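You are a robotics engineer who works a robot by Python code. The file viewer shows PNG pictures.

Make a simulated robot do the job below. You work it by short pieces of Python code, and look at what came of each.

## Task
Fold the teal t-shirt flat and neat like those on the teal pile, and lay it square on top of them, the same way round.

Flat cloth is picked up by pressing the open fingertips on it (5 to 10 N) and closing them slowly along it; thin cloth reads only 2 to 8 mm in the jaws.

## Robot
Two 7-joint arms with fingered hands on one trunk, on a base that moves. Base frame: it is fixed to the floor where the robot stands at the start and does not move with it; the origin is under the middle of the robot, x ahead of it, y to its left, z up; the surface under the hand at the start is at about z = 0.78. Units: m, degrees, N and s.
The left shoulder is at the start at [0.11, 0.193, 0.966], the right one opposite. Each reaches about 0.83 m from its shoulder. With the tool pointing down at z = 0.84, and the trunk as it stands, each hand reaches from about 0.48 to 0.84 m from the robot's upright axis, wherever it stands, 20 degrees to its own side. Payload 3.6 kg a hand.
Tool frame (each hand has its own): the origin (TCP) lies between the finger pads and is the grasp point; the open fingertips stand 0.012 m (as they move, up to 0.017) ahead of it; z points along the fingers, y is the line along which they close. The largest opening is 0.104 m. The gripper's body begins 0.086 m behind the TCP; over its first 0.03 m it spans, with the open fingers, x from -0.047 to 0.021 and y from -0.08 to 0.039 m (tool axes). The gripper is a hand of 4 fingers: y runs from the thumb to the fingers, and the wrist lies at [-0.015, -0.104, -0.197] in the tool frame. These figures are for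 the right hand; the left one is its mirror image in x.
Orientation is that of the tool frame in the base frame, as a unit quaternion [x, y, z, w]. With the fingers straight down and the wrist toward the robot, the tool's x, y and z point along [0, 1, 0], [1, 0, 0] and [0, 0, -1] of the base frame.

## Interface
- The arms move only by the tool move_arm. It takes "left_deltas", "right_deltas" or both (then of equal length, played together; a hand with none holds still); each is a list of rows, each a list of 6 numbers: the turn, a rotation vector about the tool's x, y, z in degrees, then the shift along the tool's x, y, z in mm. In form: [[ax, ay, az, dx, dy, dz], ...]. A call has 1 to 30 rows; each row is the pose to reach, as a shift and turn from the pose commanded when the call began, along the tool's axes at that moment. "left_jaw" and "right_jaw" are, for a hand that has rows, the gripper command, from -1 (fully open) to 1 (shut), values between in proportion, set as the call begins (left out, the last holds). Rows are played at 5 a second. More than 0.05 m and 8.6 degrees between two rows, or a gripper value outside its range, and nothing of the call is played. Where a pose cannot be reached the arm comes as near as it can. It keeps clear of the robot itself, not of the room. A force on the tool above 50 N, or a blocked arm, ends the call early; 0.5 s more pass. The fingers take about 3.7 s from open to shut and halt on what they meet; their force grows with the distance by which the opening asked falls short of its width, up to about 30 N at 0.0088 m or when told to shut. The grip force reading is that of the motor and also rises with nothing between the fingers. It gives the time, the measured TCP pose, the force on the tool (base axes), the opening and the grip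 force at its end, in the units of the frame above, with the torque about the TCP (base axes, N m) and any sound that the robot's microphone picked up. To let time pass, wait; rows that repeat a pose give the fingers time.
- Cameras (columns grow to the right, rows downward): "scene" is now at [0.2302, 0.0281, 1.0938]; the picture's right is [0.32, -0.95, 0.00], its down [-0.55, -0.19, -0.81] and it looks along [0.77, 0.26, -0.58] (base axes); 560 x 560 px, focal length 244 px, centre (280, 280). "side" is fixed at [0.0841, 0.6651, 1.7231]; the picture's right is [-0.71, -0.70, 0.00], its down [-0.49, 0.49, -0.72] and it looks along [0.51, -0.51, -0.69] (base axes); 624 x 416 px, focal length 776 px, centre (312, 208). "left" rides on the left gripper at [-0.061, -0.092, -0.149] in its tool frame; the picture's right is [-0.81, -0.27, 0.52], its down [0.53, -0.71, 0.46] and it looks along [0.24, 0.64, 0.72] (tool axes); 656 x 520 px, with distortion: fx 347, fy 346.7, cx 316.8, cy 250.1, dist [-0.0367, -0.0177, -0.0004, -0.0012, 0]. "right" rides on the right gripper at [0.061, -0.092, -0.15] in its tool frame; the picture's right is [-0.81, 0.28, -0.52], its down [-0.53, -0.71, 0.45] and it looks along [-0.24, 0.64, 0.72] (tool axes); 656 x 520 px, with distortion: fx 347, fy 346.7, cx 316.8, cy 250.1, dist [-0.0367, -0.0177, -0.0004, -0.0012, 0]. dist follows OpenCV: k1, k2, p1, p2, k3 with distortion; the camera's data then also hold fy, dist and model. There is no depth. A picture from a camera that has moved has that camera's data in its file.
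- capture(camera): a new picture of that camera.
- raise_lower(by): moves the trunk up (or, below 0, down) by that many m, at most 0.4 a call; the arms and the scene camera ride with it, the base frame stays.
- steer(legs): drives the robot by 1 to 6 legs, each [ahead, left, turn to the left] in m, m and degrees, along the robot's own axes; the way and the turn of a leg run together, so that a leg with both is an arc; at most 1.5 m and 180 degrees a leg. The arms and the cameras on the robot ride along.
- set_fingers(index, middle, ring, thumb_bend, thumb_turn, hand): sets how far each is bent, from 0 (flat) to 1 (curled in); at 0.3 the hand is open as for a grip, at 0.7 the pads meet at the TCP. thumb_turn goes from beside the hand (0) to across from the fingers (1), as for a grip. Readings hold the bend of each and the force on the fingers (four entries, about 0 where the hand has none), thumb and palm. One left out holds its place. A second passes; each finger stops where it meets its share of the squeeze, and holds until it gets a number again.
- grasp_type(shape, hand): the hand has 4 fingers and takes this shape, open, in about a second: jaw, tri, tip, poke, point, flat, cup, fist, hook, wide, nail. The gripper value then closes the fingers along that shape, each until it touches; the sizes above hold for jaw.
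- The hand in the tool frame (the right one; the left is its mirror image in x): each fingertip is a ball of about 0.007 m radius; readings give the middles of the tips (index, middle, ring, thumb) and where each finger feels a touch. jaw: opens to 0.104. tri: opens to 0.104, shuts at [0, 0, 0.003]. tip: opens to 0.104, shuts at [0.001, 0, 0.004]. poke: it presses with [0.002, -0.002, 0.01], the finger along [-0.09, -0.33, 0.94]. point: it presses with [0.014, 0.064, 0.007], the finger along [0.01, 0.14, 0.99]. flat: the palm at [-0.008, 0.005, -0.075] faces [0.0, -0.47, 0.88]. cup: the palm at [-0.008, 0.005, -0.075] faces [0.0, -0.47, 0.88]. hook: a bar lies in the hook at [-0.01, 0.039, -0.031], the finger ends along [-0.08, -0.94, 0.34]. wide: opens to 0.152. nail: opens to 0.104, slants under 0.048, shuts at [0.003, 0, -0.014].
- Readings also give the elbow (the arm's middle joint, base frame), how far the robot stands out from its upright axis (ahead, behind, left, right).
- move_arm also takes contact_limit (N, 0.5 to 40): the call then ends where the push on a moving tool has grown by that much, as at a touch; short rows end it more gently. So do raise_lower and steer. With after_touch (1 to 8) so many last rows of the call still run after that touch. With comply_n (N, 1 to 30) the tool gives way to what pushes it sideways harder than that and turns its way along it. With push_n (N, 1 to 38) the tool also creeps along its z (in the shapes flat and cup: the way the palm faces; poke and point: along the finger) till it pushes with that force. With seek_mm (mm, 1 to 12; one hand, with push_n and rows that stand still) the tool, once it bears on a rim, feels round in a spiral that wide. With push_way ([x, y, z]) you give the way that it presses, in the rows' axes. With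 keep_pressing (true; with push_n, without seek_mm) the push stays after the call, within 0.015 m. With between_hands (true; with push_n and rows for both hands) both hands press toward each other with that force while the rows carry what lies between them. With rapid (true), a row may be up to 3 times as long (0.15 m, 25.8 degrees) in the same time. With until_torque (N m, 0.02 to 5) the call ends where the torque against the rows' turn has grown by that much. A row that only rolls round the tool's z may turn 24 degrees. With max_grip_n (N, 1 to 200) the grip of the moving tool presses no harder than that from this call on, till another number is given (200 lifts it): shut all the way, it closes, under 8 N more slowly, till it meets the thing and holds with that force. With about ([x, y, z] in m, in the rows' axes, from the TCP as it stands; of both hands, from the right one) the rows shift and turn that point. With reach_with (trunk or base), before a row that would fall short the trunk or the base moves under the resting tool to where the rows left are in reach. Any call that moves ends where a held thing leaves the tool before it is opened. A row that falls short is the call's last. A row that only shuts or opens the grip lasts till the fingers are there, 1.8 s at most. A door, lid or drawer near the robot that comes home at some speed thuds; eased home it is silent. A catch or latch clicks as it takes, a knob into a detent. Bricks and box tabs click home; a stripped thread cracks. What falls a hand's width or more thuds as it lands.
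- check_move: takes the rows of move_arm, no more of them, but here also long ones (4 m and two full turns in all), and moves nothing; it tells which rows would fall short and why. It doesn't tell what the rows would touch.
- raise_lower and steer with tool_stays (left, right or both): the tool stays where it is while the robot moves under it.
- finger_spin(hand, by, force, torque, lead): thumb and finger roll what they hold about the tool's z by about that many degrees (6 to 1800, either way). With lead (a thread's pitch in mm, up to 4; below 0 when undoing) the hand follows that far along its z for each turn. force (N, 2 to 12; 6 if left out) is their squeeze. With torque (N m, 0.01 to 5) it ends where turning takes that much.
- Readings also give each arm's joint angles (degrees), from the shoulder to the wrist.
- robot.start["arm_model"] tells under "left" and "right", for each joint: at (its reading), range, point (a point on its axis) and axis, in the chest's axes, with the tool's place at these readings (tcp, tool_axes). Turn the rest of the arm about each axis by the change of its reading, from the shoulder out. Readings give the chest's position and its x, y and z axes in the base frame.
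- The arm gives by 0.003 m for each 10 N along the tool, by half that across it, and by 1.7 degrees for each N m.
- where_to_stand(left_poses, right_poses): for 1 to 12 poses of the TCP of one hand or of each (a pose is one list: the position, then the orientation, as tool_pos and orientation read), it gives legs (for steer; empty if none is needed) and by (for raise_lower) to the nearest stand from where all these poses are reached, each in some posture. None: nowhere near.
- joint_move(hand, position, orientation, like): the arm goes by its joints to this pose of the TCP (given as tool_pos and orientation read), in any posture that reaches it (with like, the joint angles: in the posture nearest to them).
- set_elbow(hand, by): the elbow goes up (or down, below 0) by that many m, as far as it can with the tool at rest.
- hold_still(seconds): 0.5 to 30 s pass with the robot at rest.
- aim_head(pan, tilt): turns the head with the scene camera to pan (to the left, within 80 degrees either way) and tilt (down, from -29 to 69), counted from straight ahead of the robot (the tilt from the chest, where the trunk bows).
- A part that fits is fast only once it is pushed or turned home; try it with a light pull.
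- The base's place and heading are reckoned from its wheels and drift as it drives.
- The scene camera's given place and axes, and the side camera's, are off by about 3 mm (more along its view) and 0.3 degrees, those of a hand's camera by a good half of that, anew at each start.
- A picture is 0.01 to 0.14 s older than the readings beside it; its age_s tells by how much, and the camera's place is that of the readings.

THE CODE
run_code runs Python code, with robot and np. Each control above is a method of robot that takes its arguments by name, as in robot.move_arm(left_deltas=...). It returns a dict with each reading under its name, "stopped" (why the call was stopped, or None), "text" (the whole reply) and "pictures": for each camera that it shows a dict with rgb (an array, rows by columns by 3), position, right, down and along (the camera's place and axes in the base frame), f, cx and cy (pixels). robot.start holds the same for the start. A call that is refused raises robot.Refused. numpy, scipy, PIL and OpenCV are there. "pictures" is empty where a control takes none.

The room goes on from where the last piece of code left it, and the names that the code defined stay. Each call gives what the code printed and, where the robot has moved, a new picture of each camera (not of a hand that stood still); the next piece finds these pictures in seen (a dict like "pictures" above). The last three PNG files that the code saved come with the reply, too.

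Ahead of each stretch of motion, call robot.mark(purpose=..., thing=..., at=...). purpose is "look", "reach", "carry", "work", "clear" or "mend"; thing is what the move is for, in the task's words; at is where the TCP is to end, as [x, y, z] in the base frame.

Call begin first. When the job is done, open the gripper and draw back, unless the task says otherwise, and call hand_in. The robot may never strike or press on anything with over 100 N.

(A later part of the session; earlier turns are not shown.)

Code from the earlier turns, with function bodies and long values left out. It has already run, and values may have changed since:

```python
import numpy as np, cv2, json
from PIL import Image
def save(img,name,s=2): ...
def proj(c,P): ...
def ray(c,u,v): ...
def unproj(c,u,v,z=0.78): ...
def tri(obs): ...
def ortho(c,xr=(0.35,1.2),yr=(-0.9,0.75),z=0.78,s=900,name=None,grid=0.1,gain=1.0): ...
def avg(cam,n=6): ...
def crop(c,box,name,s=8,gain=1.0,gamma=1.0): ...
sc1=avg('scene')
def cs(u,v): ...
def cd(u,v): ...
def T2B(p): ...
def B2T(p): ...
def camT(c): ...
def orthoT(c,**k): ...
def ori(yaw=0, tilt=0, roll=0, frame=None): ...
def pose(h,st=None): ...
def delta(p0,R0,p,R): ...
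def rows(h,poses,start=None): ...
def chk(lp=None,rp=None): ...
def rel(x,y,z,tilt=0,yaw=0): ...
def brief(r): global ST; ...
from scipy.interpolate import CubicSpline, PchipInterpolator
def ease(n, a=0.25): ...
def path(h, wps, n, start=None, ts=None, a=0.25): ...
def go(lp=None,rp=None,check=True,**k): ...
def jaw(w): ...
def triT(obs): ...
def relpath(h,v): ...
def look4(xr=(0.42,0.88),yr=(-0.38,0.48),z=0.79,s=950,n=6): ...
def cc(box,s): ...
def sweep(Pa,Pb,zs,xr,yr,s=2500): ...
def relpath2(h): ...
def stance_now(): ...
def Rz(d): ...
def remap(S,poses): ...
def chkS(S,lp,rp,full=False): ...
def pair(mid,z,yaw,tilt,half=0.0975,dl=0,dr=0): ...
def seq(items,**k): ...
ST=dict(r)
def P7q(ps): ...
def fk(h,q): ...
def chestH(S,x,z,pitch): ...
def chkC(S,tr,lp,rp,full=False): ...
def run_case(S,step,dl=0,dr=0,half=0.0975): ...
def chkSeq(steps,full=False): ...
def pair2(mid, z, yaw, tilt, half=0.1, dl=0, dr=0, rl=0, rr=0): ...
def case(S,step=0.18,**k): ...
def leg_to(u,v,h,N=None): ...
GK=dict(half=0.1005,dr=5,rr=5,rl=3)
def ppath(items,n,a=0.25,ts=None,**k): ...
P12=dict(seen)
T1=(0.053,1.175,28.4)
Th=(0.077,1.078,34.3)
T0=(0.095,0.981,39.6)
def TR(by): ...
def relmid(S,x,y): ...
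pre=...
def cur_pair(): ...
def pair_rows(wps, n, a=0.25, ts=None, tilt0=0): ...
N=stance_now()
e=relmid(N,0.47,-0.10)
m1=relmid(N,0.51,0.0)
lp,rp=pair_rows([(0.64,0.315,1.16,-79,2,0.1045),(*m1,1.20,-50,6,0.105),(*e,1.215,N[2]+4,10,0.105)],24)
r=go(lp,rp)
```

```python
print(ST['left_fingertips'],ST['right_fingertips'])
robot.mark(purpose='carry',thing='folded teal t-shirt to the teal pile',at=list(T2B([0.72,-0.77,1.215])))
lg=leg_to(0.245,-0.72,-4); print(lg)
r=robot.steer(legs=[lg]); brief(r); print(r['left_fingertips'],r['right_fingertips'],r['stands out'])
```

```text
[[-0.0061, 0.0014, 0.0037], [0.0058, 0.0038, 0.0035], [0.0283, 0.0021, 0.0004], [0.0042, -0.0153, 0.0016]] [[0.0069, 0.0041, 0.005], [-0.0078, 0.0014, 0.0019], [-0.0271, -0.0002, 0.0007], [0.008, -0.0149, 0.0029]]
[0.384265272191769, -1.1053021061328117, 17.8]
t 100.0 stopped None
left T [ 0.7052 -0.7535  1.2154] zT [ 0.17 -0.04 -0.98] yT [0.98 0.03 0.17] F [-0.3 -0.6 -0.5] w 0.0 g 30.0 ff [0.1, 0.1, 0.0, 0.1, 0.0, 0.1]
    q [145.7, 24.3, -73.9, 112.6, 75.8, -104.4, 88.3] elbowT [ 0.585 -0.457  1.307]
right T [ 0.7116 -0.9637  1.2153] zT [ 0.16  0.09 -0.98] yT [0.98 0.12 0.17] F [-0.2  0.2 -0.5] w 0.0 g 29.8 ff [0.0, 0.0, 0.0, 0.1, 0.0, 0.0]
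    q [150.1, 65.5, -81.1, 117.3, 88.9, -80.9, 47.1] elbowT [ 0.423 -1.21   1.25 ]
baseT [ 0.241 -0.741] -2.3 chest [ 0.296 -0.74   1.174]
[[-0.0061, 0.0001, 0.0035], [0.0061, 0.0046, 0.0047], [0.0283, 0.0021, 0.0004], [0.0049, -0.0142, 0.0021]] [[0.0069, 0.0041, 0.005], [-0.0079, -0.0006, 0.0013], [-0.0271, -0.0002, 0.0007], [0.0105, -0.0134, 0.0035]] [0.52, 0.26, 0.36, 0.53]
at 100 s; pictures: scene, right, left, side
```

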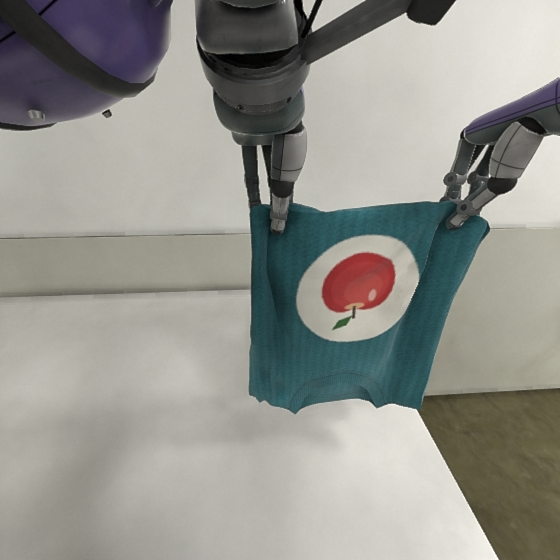

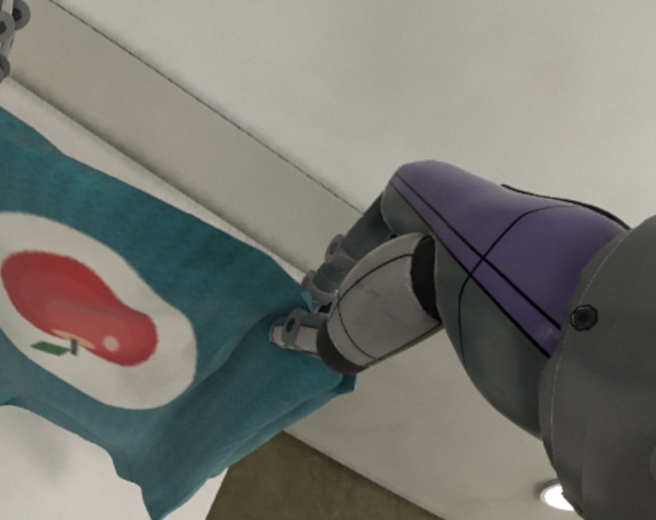

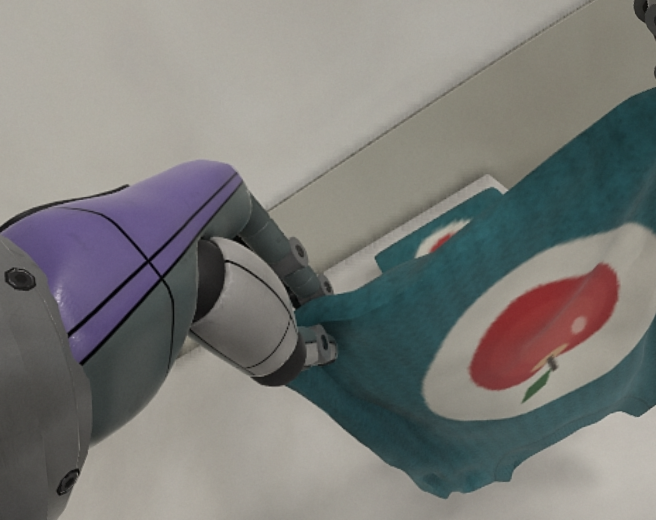

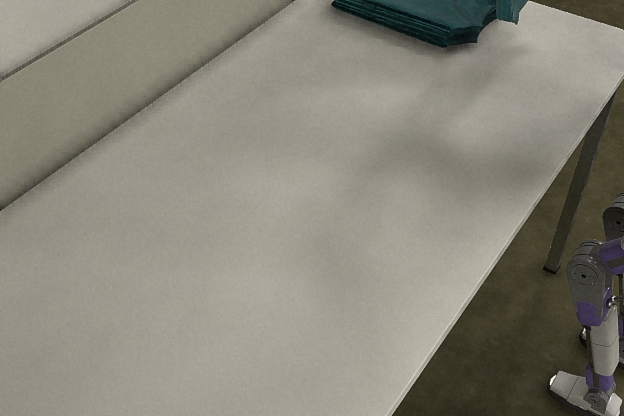

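```python
P13=dict(seen)
sc,lf,rt,sd=[P13[k] for k in ('scene','left','right','side')]
print('far edge',[B2T(unproj(sc,u,v,0.78))[:2].round(3) for u,v in ((5,297),(240,289.5))])
print('right edge',[B2T(unproj(sc,u,v,0.78))[:2].round(3) for u,v in ((420,414),(497,558))])
print('far right corner',B2T(unproj(lf,488,174,0.78)))
o1=orthoT(lf,xr=(0.9,1.25),yr=(-1.15,-0.65),z=0.83,s=1600,grid=0.05,gain=1.5)
o2=orthoT(lf,xr=(0.9,1.25),yr=(-1.15,-0.65),z=0.78,s=1600,grid=0.05,gain=1.5)
o3=orthoT(sc,xr=(0.9,1.25),yr=(-1.15,-0.65),z=0.78,s=1600,grid=0.05,gain=1.2)
o4=orthoT(rt,xr=(0.9,1.25),yr=(-1.15,-0.65),z=0.78,s=1600,grid=0.05,gain=1.5)
Image.fromarray(np.vstack([np.hstack([o1,o2]),np.hstack([o3,o4])])).save('ortho.png')
o=[orthoT(c,xr=(0.68,1.2),yr=(-1.15,-0.65),z=0.83,s=1100,grid=0.05,gain=1.5) for c in (P12['left'],P12['scene'],sc1)]
o_=[orthoT(c,xr=(0.68,1.2),yr=(-1.15,-0.65),z=0.825,s=1100,grid=0.05,gain=1.5) for c in (P12['left'],P12['scene'],sc1)]
Image.fromarray(np.vstack([np.hstack(o),np.hstack(o_)])).save('c1.png')
crop(sd,(420,0,560,70),'c2.png',10,2.2,0.9)
print('neck L',triT([(sc,295,414),(lf,511,481)]),'neck R',triT([(sc,377,407),(lf,640,416)]))
```

```text
far edge [array([1.19 , 0.226]), array([ 1.203, -0.626])]
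right edge [array([ 0.707, -1.06 ]), array([ 0.499, -1.061])]
far right corner [ 1.2169 -1.0413  0.78  ]
neck L (array([ 0.6681, -0.7819,  0.8715]), [array([-0.4, -0.2]), array([ 0.8, -0. ])]) neck R (array([ 0.6748, -0.9318,  0.8716]), [array([-1.1, -0.3]), array([ 1.9, -0.2])])
at 100 s; pictures: ortho.png, c1.png, c2.png
```

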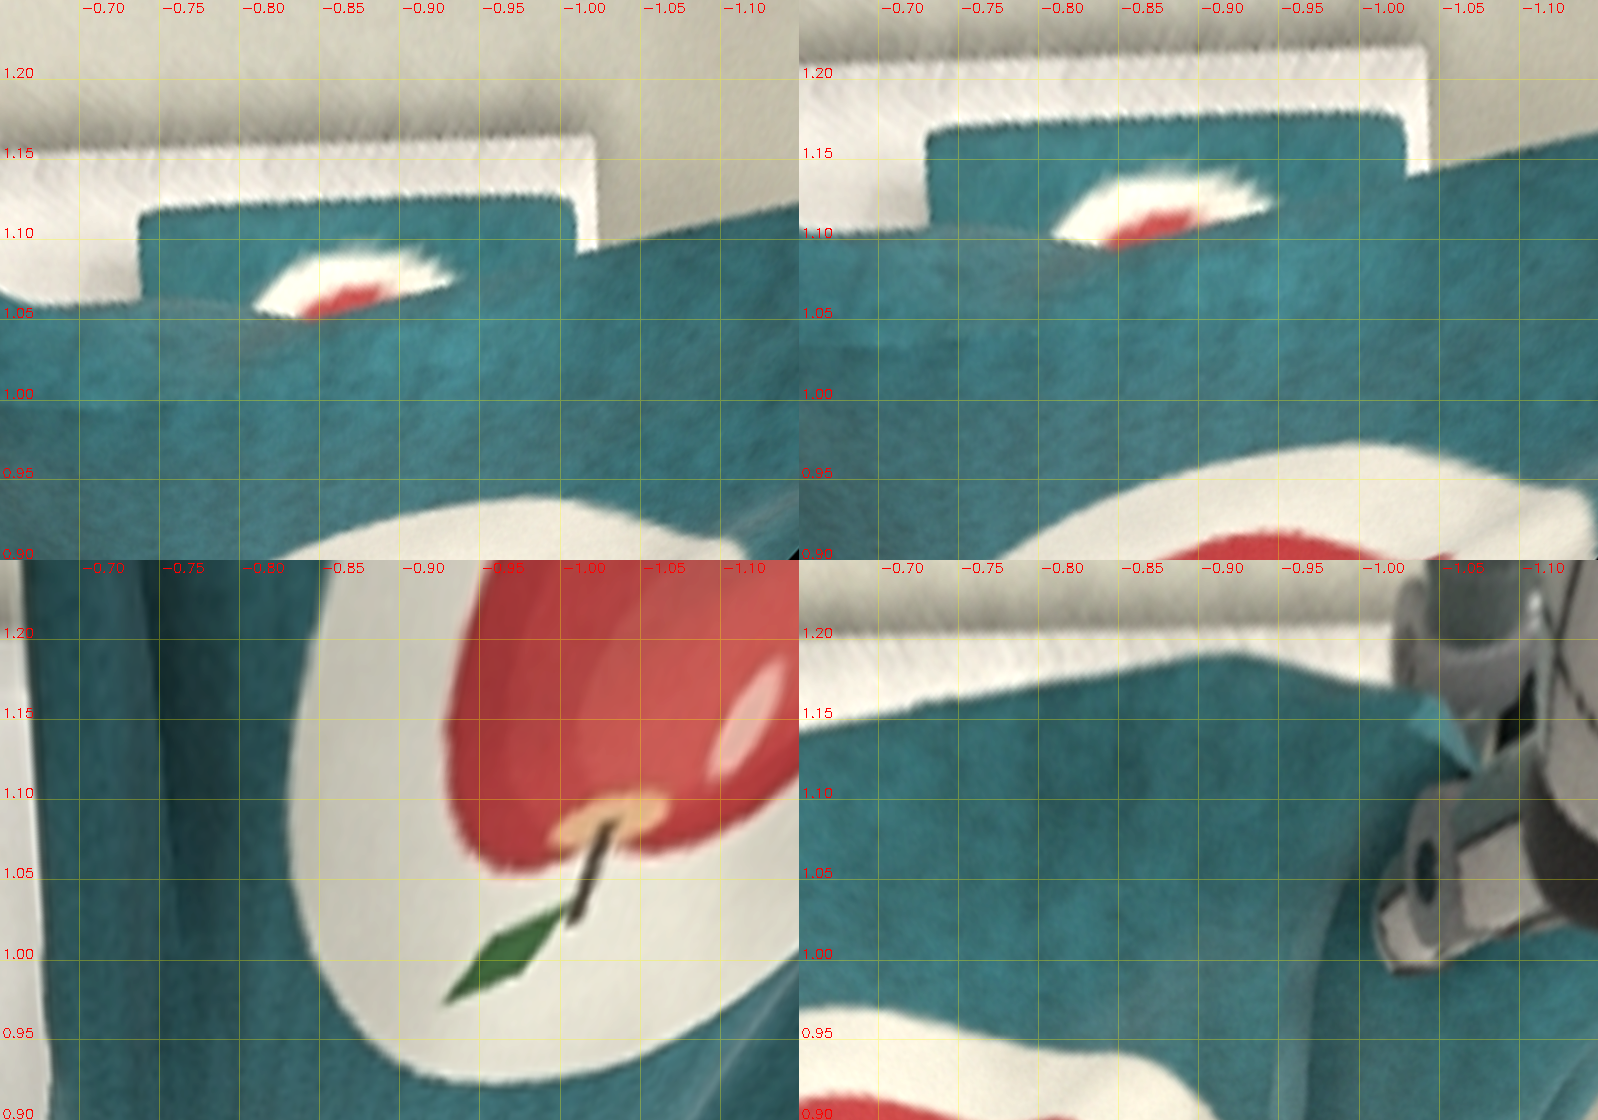

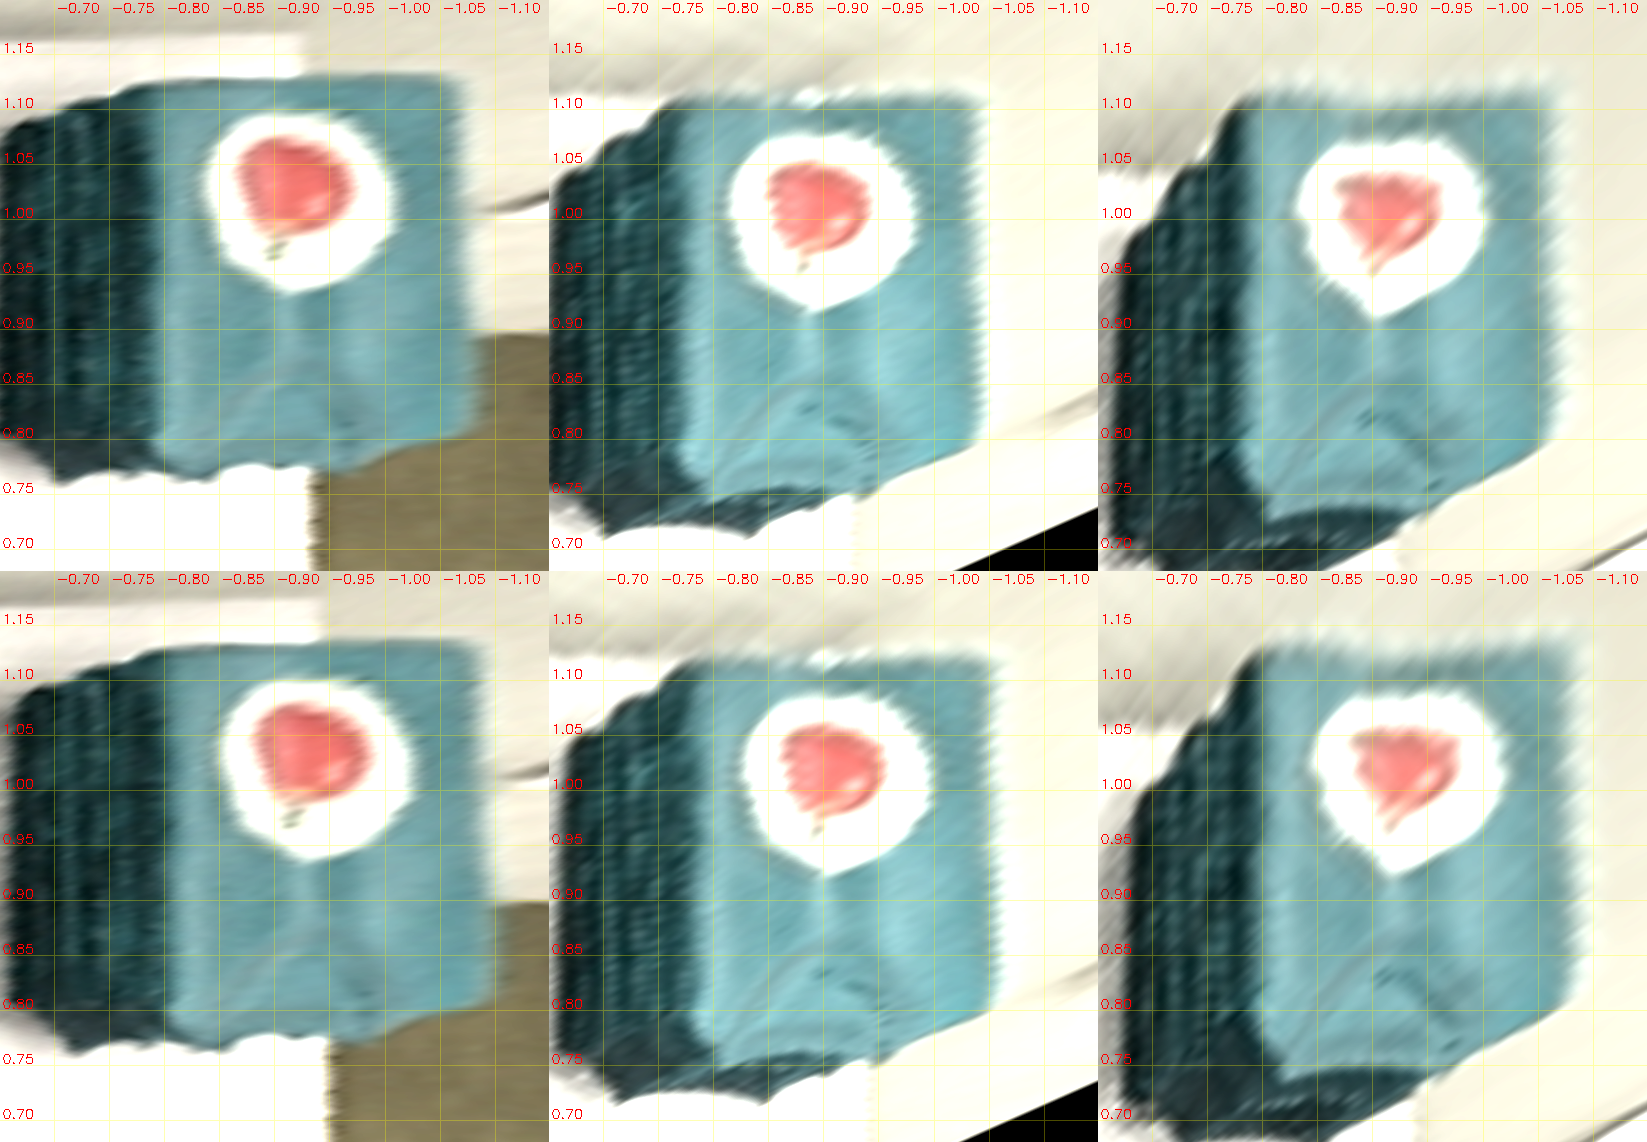

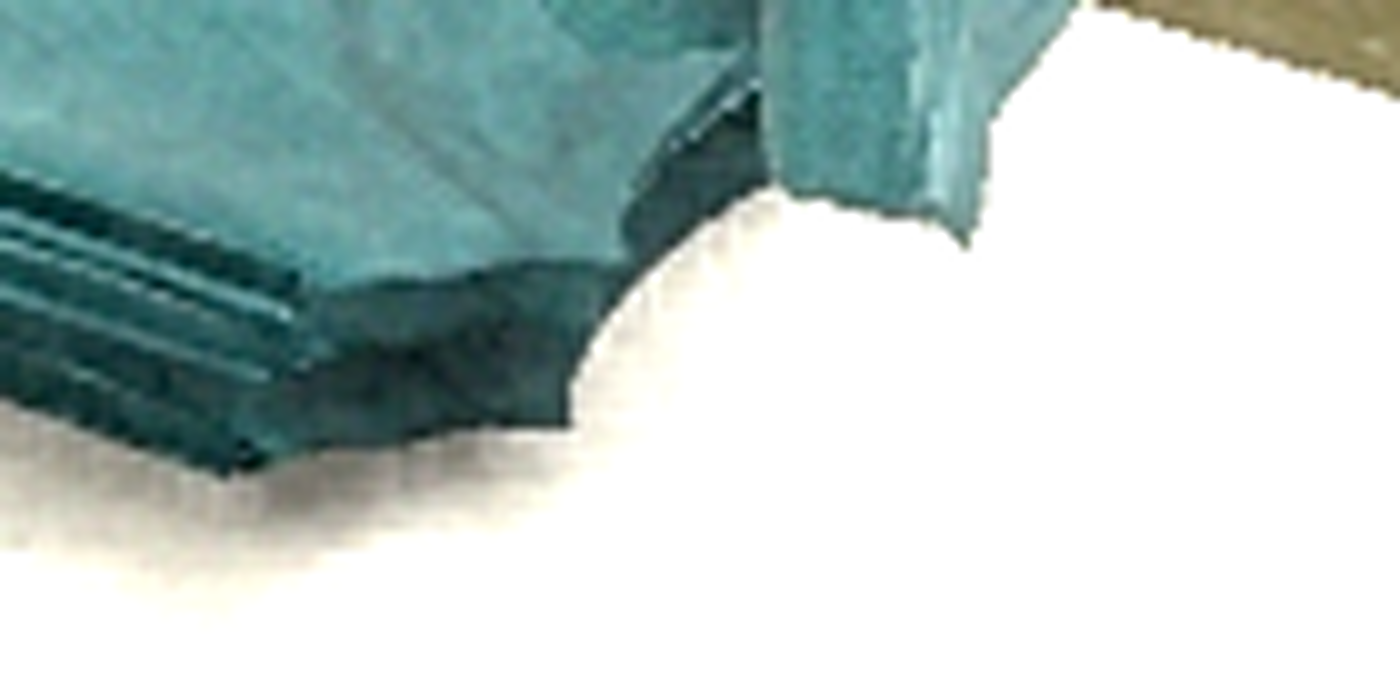

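```python
def on_plane(c,u,v,axis,val):
    cc_=camT(c); d=ray(cc_,u,v); return cc_['position']+d*(val-cc_['position'][axis])/d[axis]
crop(P12['scene'],(170,280,320,480),'c1.png',6,1.8,0.9)
for nm,u,v in (('shoulder',228,459),('hem bottom',262,455),('hem outer',279,440),('hem inner',250,447)):
    print(nm,[on_plane(P12['scene'],u,v,0,x).round(3).tolist() for x in (0.50,0.52)])
a=cc((420,0),10)
for nm,p in (('shoulder',(968,245)),('hem?',(775,185)),('mid',(910,212)),('far hem?',(740,45)),('far hem2',(600,45))):
    print(nm,[on_plane(sd,*a(*p),1,v).round(3).tolist() for v in (-0.725,-0.74,-0.8)])
print('shoulder L',triT([(sc,249,394),(lf,447,498)]),triT([(sc,261,402),(lf,447,498)]))
crop(sc,(230,330,440,430),'c2.png',7,1.6,0.9)
```

```text
shoulder [[0.5, 0.383, 0.823], [0.52, 0.384, 0.778]]
hem bottom [[0.5, 0.323, 0.784], [0.52, 0.319, 0.735]]
hem outer [[0.5, 0.289, 0.813], [0.52, 0.281, 0.766]]
hem inner [[0.5, 0.343, 0.832], [0.52, 0.341, 0.787]]
shoulder [[0.639, -0.725, 0.91], [0.644, -0.74, 0.901], [0.663, -0.8, 0.865]]
hem? [[0.681, -0.725, 0.91], [0.686, -0.74, 0.901], [0.708, -0.8, 0.865]]
mid [[0.652, -0.725, 0.913], [0.657, -0.74, 0.904], [0.677, -0.8, 0.868]]
far hem? [[0.694, -0.725, 0.937], [0.699, -0.74, 0.928], [0.721, -0.8, 0.894]]
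far hem2 [[0.723, -0.725, 0.928], [0.729, -0.74, 0.919], [0.752, -0.8, 0.884]]
shoulder L (array([ 0.6657, -0.7135,  0.9344]), [array([5. , 1.6]), array([-8.8,  0.5])]) (array([ 0.6652, -0.7215,  0.9189]), [array([-1.6, -0.7]), array([3. , 0.2])])
at 100 s; pictures: c1.png, c2.png
```

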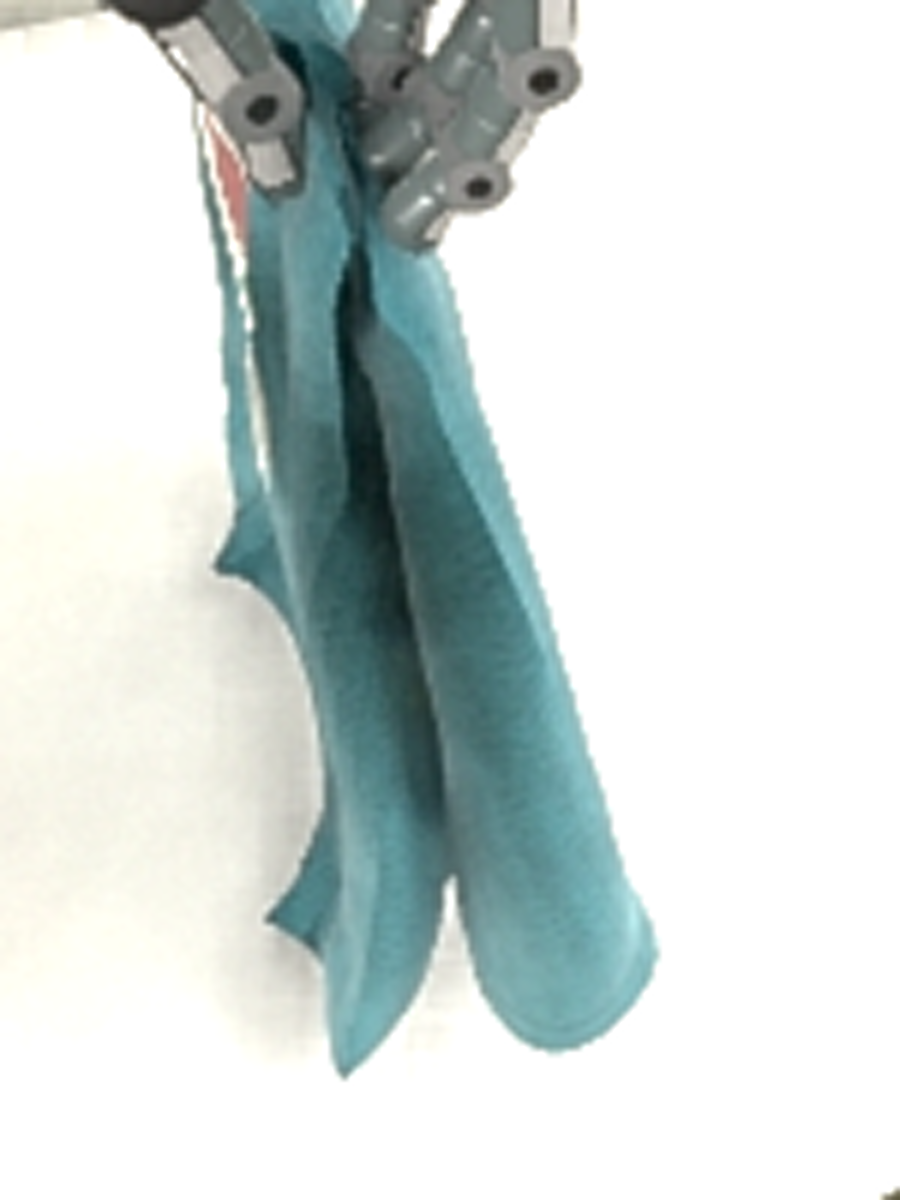

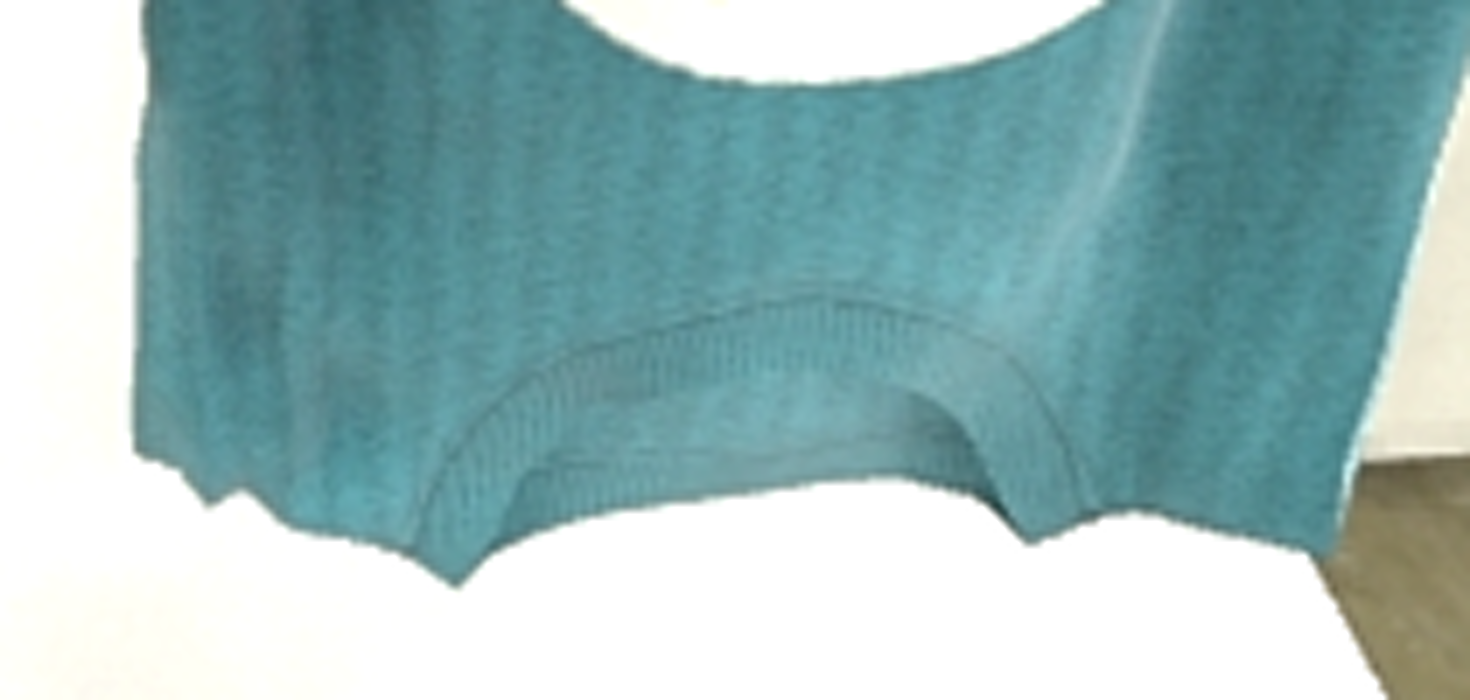

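```python
print('knee',on_plane(sd,568,268,1,-0.60).round(3),'toe',B2T(unproj(sd,549,383,0.02)).round(3))
def vline(u): return -0.889+(u-0.76)*0.0167
LAY=[(0.708,1.215),(0.715,1.17),(0.735,1.135),(0.78,1.105),(0.85,1.06),(0.93,1.0),(1.0,0.94),(1.06,0.885),(1.105,0.858)]
GK['half']=0.102
for S in ((0.241,-0.741,-2.3),(0.31,-0.76,-2.3),(0.325,-0.76,-2.3),(0.34,-0.76,-2.3),(0.325,-0.76,-5),(0.34,-0.76,-5)):
    for by in (0.2,0.12):
        st=[(S,TR(by),pair2((u,vline(u)),z,1,10,**GK)) for u,z in LAY]
        print(S,by,chkSeq(st))
```

```text
knee [ 0.376 -0.6    0.46 ] toe [ 0.333 -0.628  0.02 ]
(0.241, -0.741, -2.3) 0.2 left: row 8, 9 (row 8: the arm is stretched; short by 0.054 m and 0.0 | right: row 8, 9 (row 8: the arm is stretched; short by 0.046 m and 0.0
(0.241, -0.741, -2.3) 0.12 left: row 1, 2, 8, 9 (row 1: hit the robot's body; short by 0.064 m and 3.0 | right: row 8, 9 (row 8: the arm is stretched; short by 0.015 m and 0.0
(0.31, -0.76, -2.3) 0.2 left: row 1, 9 (row 1: hit the robot's body; short by 0.021 m and 0.0 | right: row 9 (row 9: the arm is stretched; short by 0.018 m and 0.0
(0.31, -0.76, -2.3) 0.12 left: row 1, 2, 3, 4 (row 1: hit the robot's body; short by 0.103 m and 3.0
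(0.325, -0.76, -2.3) 0.2 left: row 1, 9 (row 1: hit the robot's body; short by 0.036 m and 0.0
(0.325, -0.76, -2.3) 0.12 left: row 1, 2, 3, 4 (row 1: hit the robot's body; short by 0.114 m and 3.0
(0.34, -0.76, -2.3) 0.2 left: row 1, 2 (row 1: hit the robot's body; short by 0.052 m and 0.0
(0.34, -0.76, -2.3) 0.12 left: row 1, 2, 3, 4 (row 1: hit the robot's body; short by 0.125 m and 4.0
(0.325, -0.76, -5) 0.2 left: row 1 (row 1: hit the robot's body; short by 0.035 m and 1.0 | right: row 9 (row 9: the arm is stretched; short by 0.012 m and 0.0
(0.325, -0.76, -5) 0.12 left: row 1, 2, 3, 4 (row 1: hit the robot's body; short by 0.114 m and 3.0
(0.34, -0.76, -5) 0.2 left: row 1, 2 (row 1: hit the robot's body; short by 0.051 m and 1.0
(0.34, -0.76, -5) 0.12 left: row 1, 2, 3, 4 (row 1: hit the robot's body; short by 0.124 m and 4.0
at 101 s; pictures: scene, side
```

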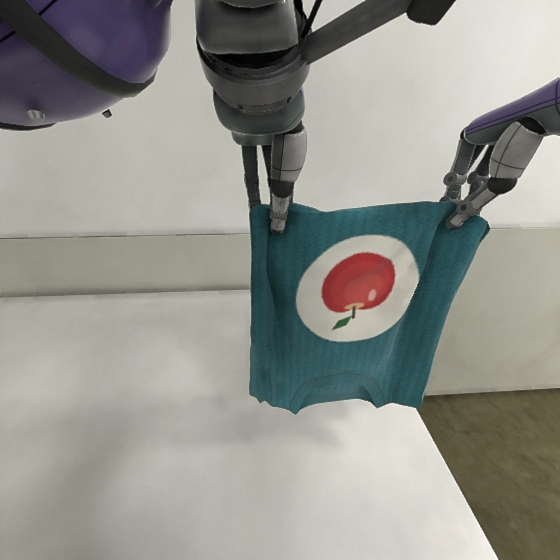

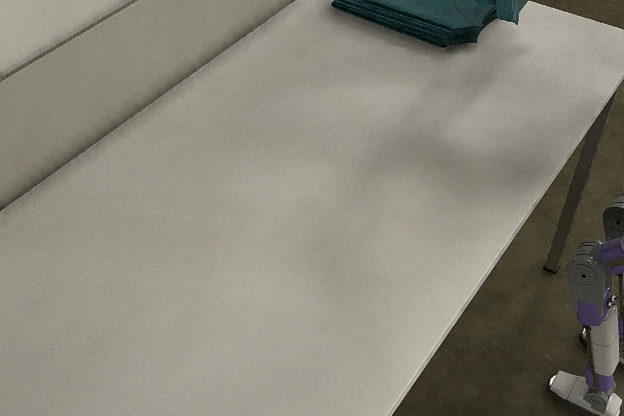

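```python
robot.mark(purpose='carry',thing='folded teal t-shirt onto the teal pile',at=list(T2B([1.098,vline(1.098)+0.102,0.86])))
W=[(0.709,-0.885,1.20),(0.715,vline(0.715),1.168),(0.735,vline(0.735),1.135),(0.78,vline(0.78),1.105),(0.85,vline(0.85),1.06),(0.90,vline(0.9),1.024)]
lp,rp=pair_rows([(*w,1,10,0.102) for w in W],26,a=0.15,tilt0=10)
r=go(lp,rp); print(r['left_fingertips'],r['right_fingertips'])
```

```text
t 106.7 stopped None
left T [ 0.8985 -0.7855  1.0237] zT [ 0.17 -0.05 -0.98] yT [0.98 0.02 0.17] F [-0.5 -0.1 -0.4] w 0.0 g 30.1 ff [0.0, 0.0, 0.0, 0.0, 0.0, 0.0]
    q [124.9, 15.8, -93.2, 82.3, 51.8, -72.6, 78.0] elbowT [ 0.63  -0.505  1.198]
right T [ 0.9023 -0.9889  1.0237] zT [ 0.16  0.09 -0.98] yT [0.98 0.11 0.17] F [-0.2  0.1 -0.3] w 0.0 g 30.4 ff [0.0, 0.0, 0.0, 0.1, 0.1, 0.1]
    q [124.5, 51.1, -93.1, 86.9, 71.9, -49.0, 36.1] elbowT [ 0.513 -1.167  1.187]
baseT [ 0.241 -0.741] -2.3 chest [ 0.296 -0.74   1.175]
  >> left joints allow a turn about the tool's z of: [100.0, -70.0]
  >> right joints allow a turn about the tool's z of: [120.0, -80.0]
[[-0.0061, 0.0001, 0.0035], [0.0061, 0.0046, 0.0047], [0.0283, 0.0021, 0.0004], [0.0049, -0.0142, 0.0021]] [[0.0069, 0.0041, 0.005], [-0.0079, -0.0006, 0.0013], [-0.0271, -0.0002, 0.0007], [0.0105, -0.0134, 0.0035]]
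at 107 s; pictures: scene, right, left, side
```

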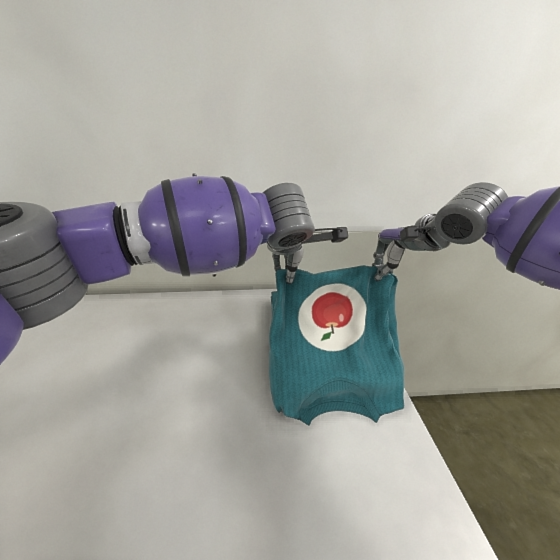

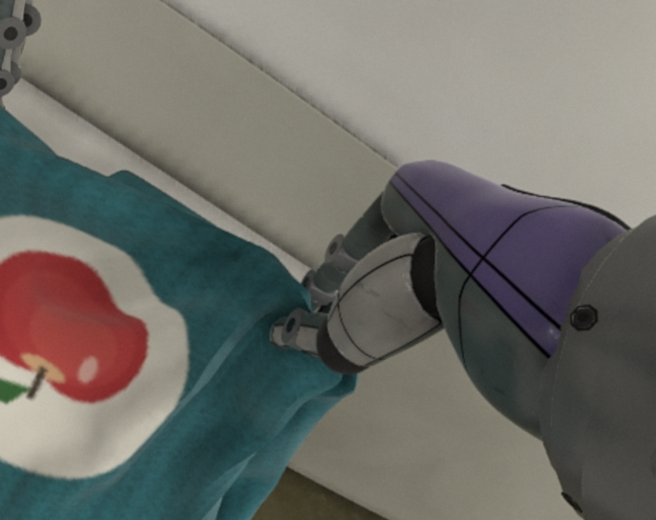

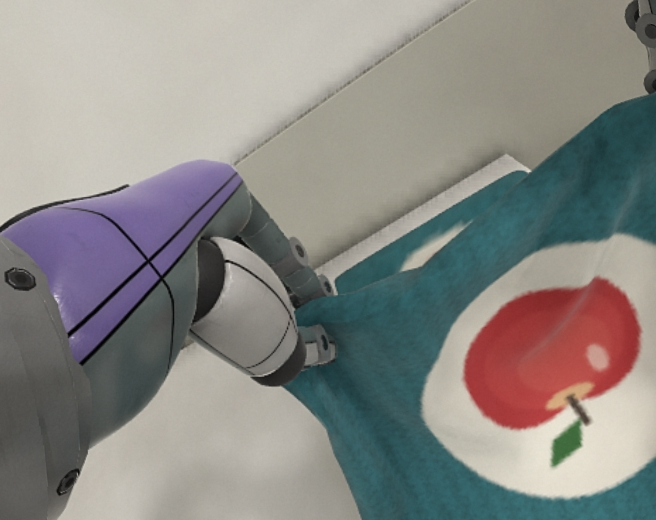

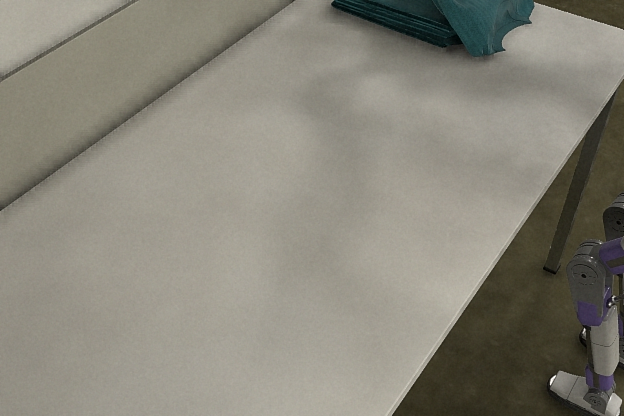

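```python
P14={k:avg(k,6) for k in ('scene','side','left')}
crop(P14['side'],(400,0,560,75),'c1.png',9,2.4,0.85)
crop(P14['scene'],(250,255,430,440),'c2.png',6,1.6,0.9)
print('neck',triT([(P14['scene'],308,425),(P14['side'],505,50)]),triT([(P14['scene'],376,423),(P14['side'],532,22)]))
orthoT(P14['left'],xr=(0.9,1.25),yr=(-1.15,-0.65),z=0.83,s=1800,grid=0.05,gain=1.5,name='ortho.png')
for S in ((0.325,-0.76,-3),(0.34,-0.76,-3),(0.35,-0.765,-3)):
    for tl in (0,5,10):
        print(S,tl,chkSeq([(S,T1,pair2((u,vline(u)),z,1,t,**GK)) for u,z,t in ((0.9,1.024,10),(1.0,0.94,tl),(1.097,0.862,tl),(1.12,0.865,tl))]))
```

```text
neck (array([ 0.685 , -0.8141,  0.7896]), [array([0.2, 2.4]), array([-1.4, -1.3])]) (array([ 0.681 , -0.9525,  0.7933]), [array([0.5, 2.5]), array([-1.4, -1.3])])
(0.325, -0.76, -3) 0 left: row 3, 4 (row 3: the arm is stretched; short by 0.024 m and 0.0 | right: row 3, 4 (row 3: the arm is stretched; short by 0.026 m and 0.0
(0.325, -0.76, -3) 5 left: row 3, 4 (row 3: the arm is stretched; short by 0.007 m and 0.0 | right: row 3, 4 (row 3: the arm is stretched; short by 0.009 m and 0.0
(0.325, -0.76, -3) 10 left: row 4 (row 4: the arm is stretched; short by 0.016 m and 0.0 | right: row 4 (row 4: the arm is stretched; short by 0.019 m and 0.0
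(0.34, -0.76, -3) 0 left: row 3, 4 (row 3: the arm is stretched; short by 0.007 m and 0.0 | right: row 3, 4 (row 3: the arm is stretched; short by 0.009 m and 0.0
(0.34, -0.76, -3) 5 left: row 4 (row 4: the arm is stretched; short by 0.015 m and 0.0 | right: row 4 (row 4: the arm is stretched; short by 0.017 m and 0.0
(0.34, -0.76, -3) 10 right: row 4 (row 4: the arm is stretched; short by 0.003 m and 0.0
(0.35, -0.765, -3) 0 left: row 4 (row 4: the arm is stretched; short by 0.018 m and 0.0 | right: row 4 (row 4: the arm is stretched; short by 0.021 m and 0.0
(0.35, -0.765, -3) 5 right: row 4 (row 4: the arm is stretched; short by 0.006 m and 0.0
(0.35, -0.765, -3) 10 every row is in reach
at 107 s; pictures: scene, side, c1.png, c2.png, ortho.png
```

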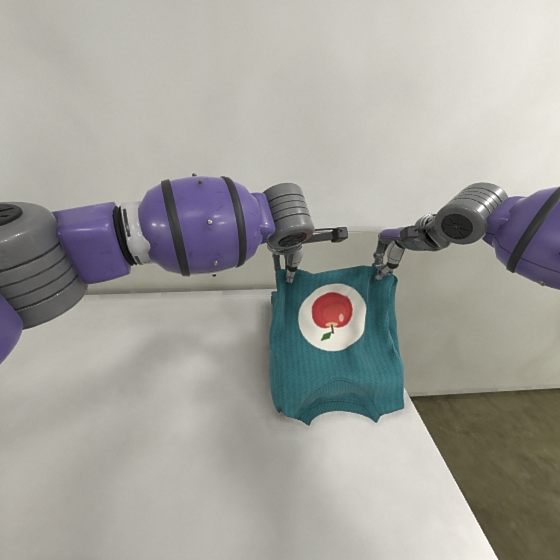

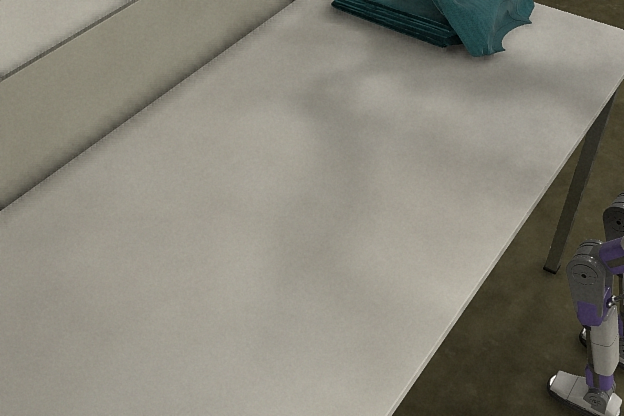

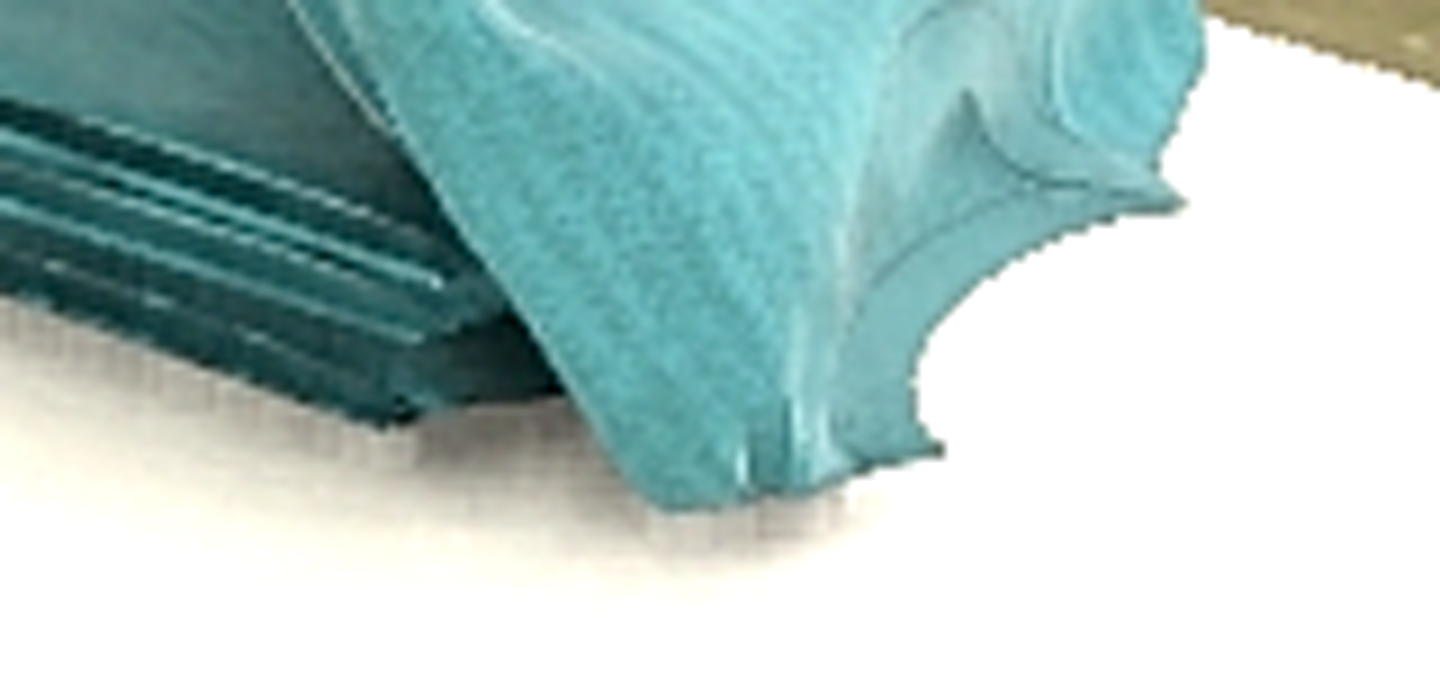

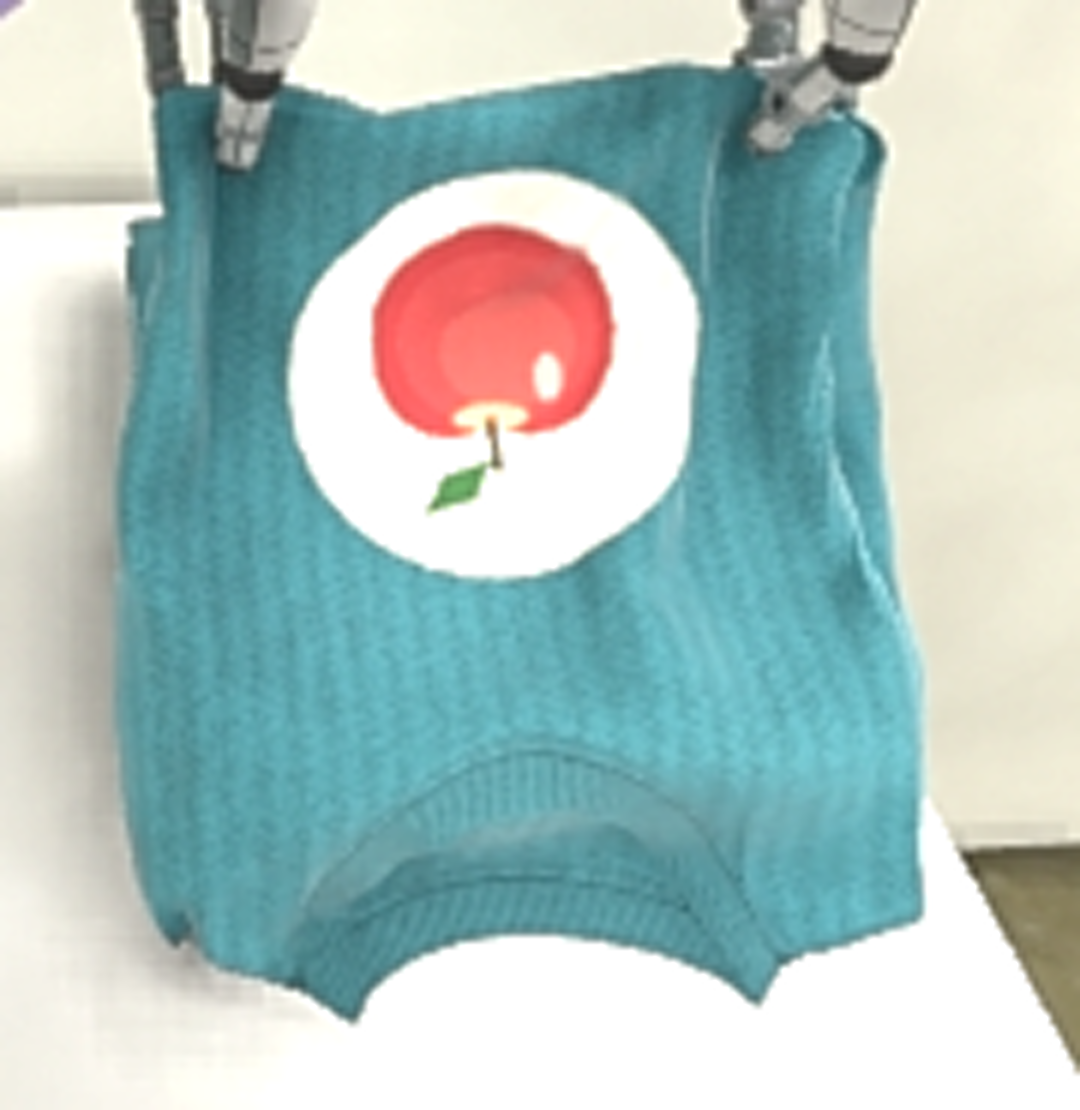

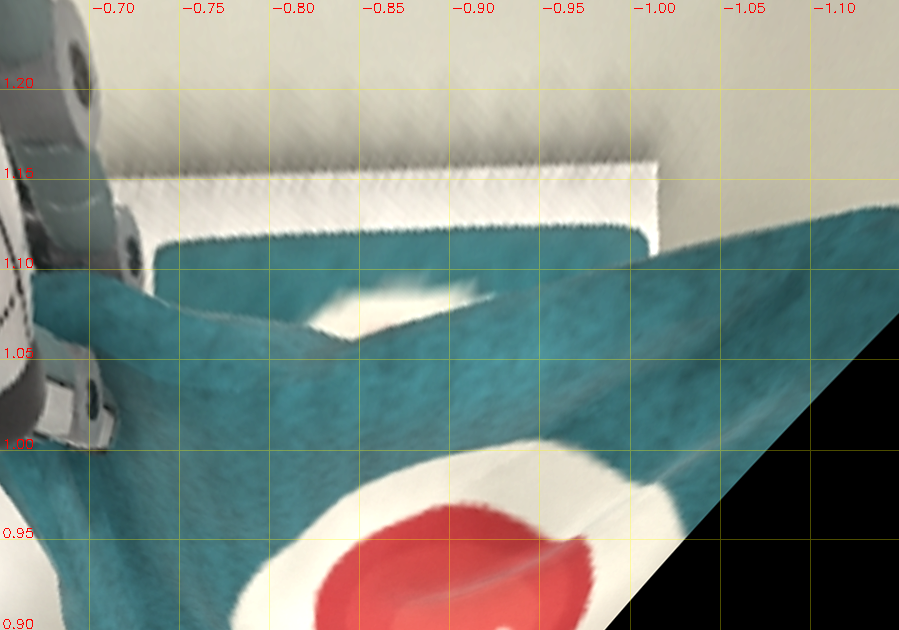

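```python
print('pile far-left',B2T(unproj(P14['scene'],271.5,292,0.83)))
r=robot.steer(legs=[leg_to(0.345,-0.755,-3)],tool_stays='both'); brief(r); print(r['left_fingertips'],r['right_fingertips'])
```

```text
pile far-left [ 1.1101 -0.7459  0.83  ]
t 110.4 stopped None
left T [ 0.8986 -0.7848  1.0242] zT [ 0.18 -0.05 -0.98] yT [0.98 0.02 0.17] F [-0.5 -0.  -0.2] w 0.0 g 30.0 ff [0.0, 0.1, 0.0, 0.0, 0.1, 0.1]
    q [126.9, 25.0, -92.8, 110.9, 50.1, -85.9, 93.2] elbowT [ 0.725 -0.474  1.205]
right T [ 0.9021 -0.9885  1.0241] zT [ 0.16  0.09 -0.98] yT [0.98 0.1  0.17] F [-0.1 -0.4 -0.2] w 0.0 g 30.0 ff [0.1, 0.0, 0.1, 0.0, 0.1, 0.1]
    q [127.2, 64.1, -93.8, 114.6, 63.2, -55.9, 52.0] elbowT [ 0.554 -1.225  1.186]
baseT [ 0.347 -0.752] -3.1 chest [ 0.4   -0.756  1.173]
[[-0.0061, 0.0001, 0.0035], [0.0061, 0.0046, 0.0047], [0.0283, 0.0021, 0.0004], [0.0049, -0.0142, 0.0021]] [[0.0069, 0.0041, 0.005], [-0.0079, -0.0006, 0.0013], [-0.0271, -0.0002, 0.0007], [0.0105, -0.0134, 0.0035]]
at 110 s; pictures: scene, side
```

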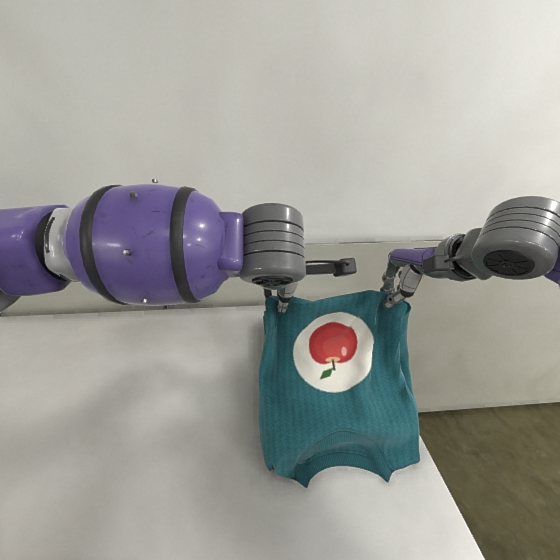

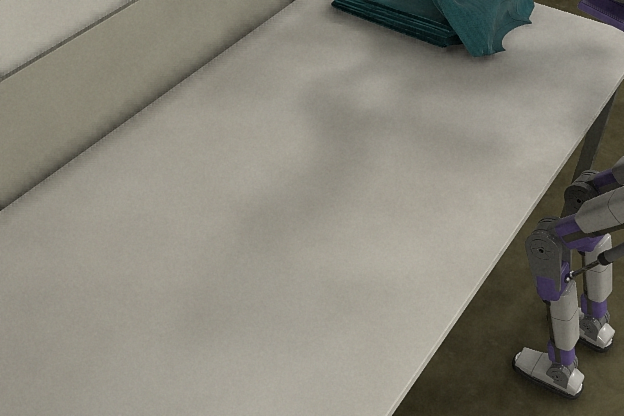

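```python
W=[(0.95,-0.884,0.988),(1.005,-0.882,0.945),(1.055,-0.881,0.90),(1.085,-0.880,0.872)]
lp,rp=pair_rows([(*w,1.2,10,0.103) for w in W],18,a=0.2,tilt0=10)
r=go(lp,rp); print(r['left_fingertips'],r['right_fingertips'])
```

```text
t 114.5 stopped None
left T [ 1.0826 -0.7774  0.8731] zT [ 0.18 -0.05 -0.98] yT [0.98 0.02 0.17] F [-0.8 -0.2  0.5] w 0.0 g 29.7 ff [0.1, 0.0, 0.1, 0.1, 0.0, 0.0]
    q [109.3, 8.4, -97.3, 52.7, 44.5, -49.9, 70.6] elbowT [ 0.736 -0.564  1.11 ]
right T [ 1.0868 -0.9832  0.8724] zT [ 0.16  0.09 -0.98] yT [0.98 0.11 0.17] F [-1.1 -0.   0.5] w 0.0 g 30.3 ff [0.0, 0.1, 0.1, 0.0, 0.0, 0.0]
    q [108.2, 30.0, -94.1, 52.2, 75.9, -31.0, 22.7] elbowT [ 0.68  -1.094  1.111]
baseT [ 0.347 -0.752] -3.1 chest [ 0.4   -0.756  1.174]
  >> left joints allow a turn about the tool's z of: [30.0, -30.0]
  >> right joints allow a turn about the tool's z of: [70.0, 0.0]
[[-0.0061, 0.0001, 0.0035], [0.0061, 0.0046, 0.0047], [0.0283, 0.0021, 0.0004], [0.0049, -0.0142, 0.0021]] [[0.0069, 0.0041, 0.005], [-0.0079, -0.0006, 0.0013], [-0.0271, -0.0002, 0.0007], [0.0105, -0.0134, 0.0035]]
at 114 s; pictures: scene, right, left, side
```

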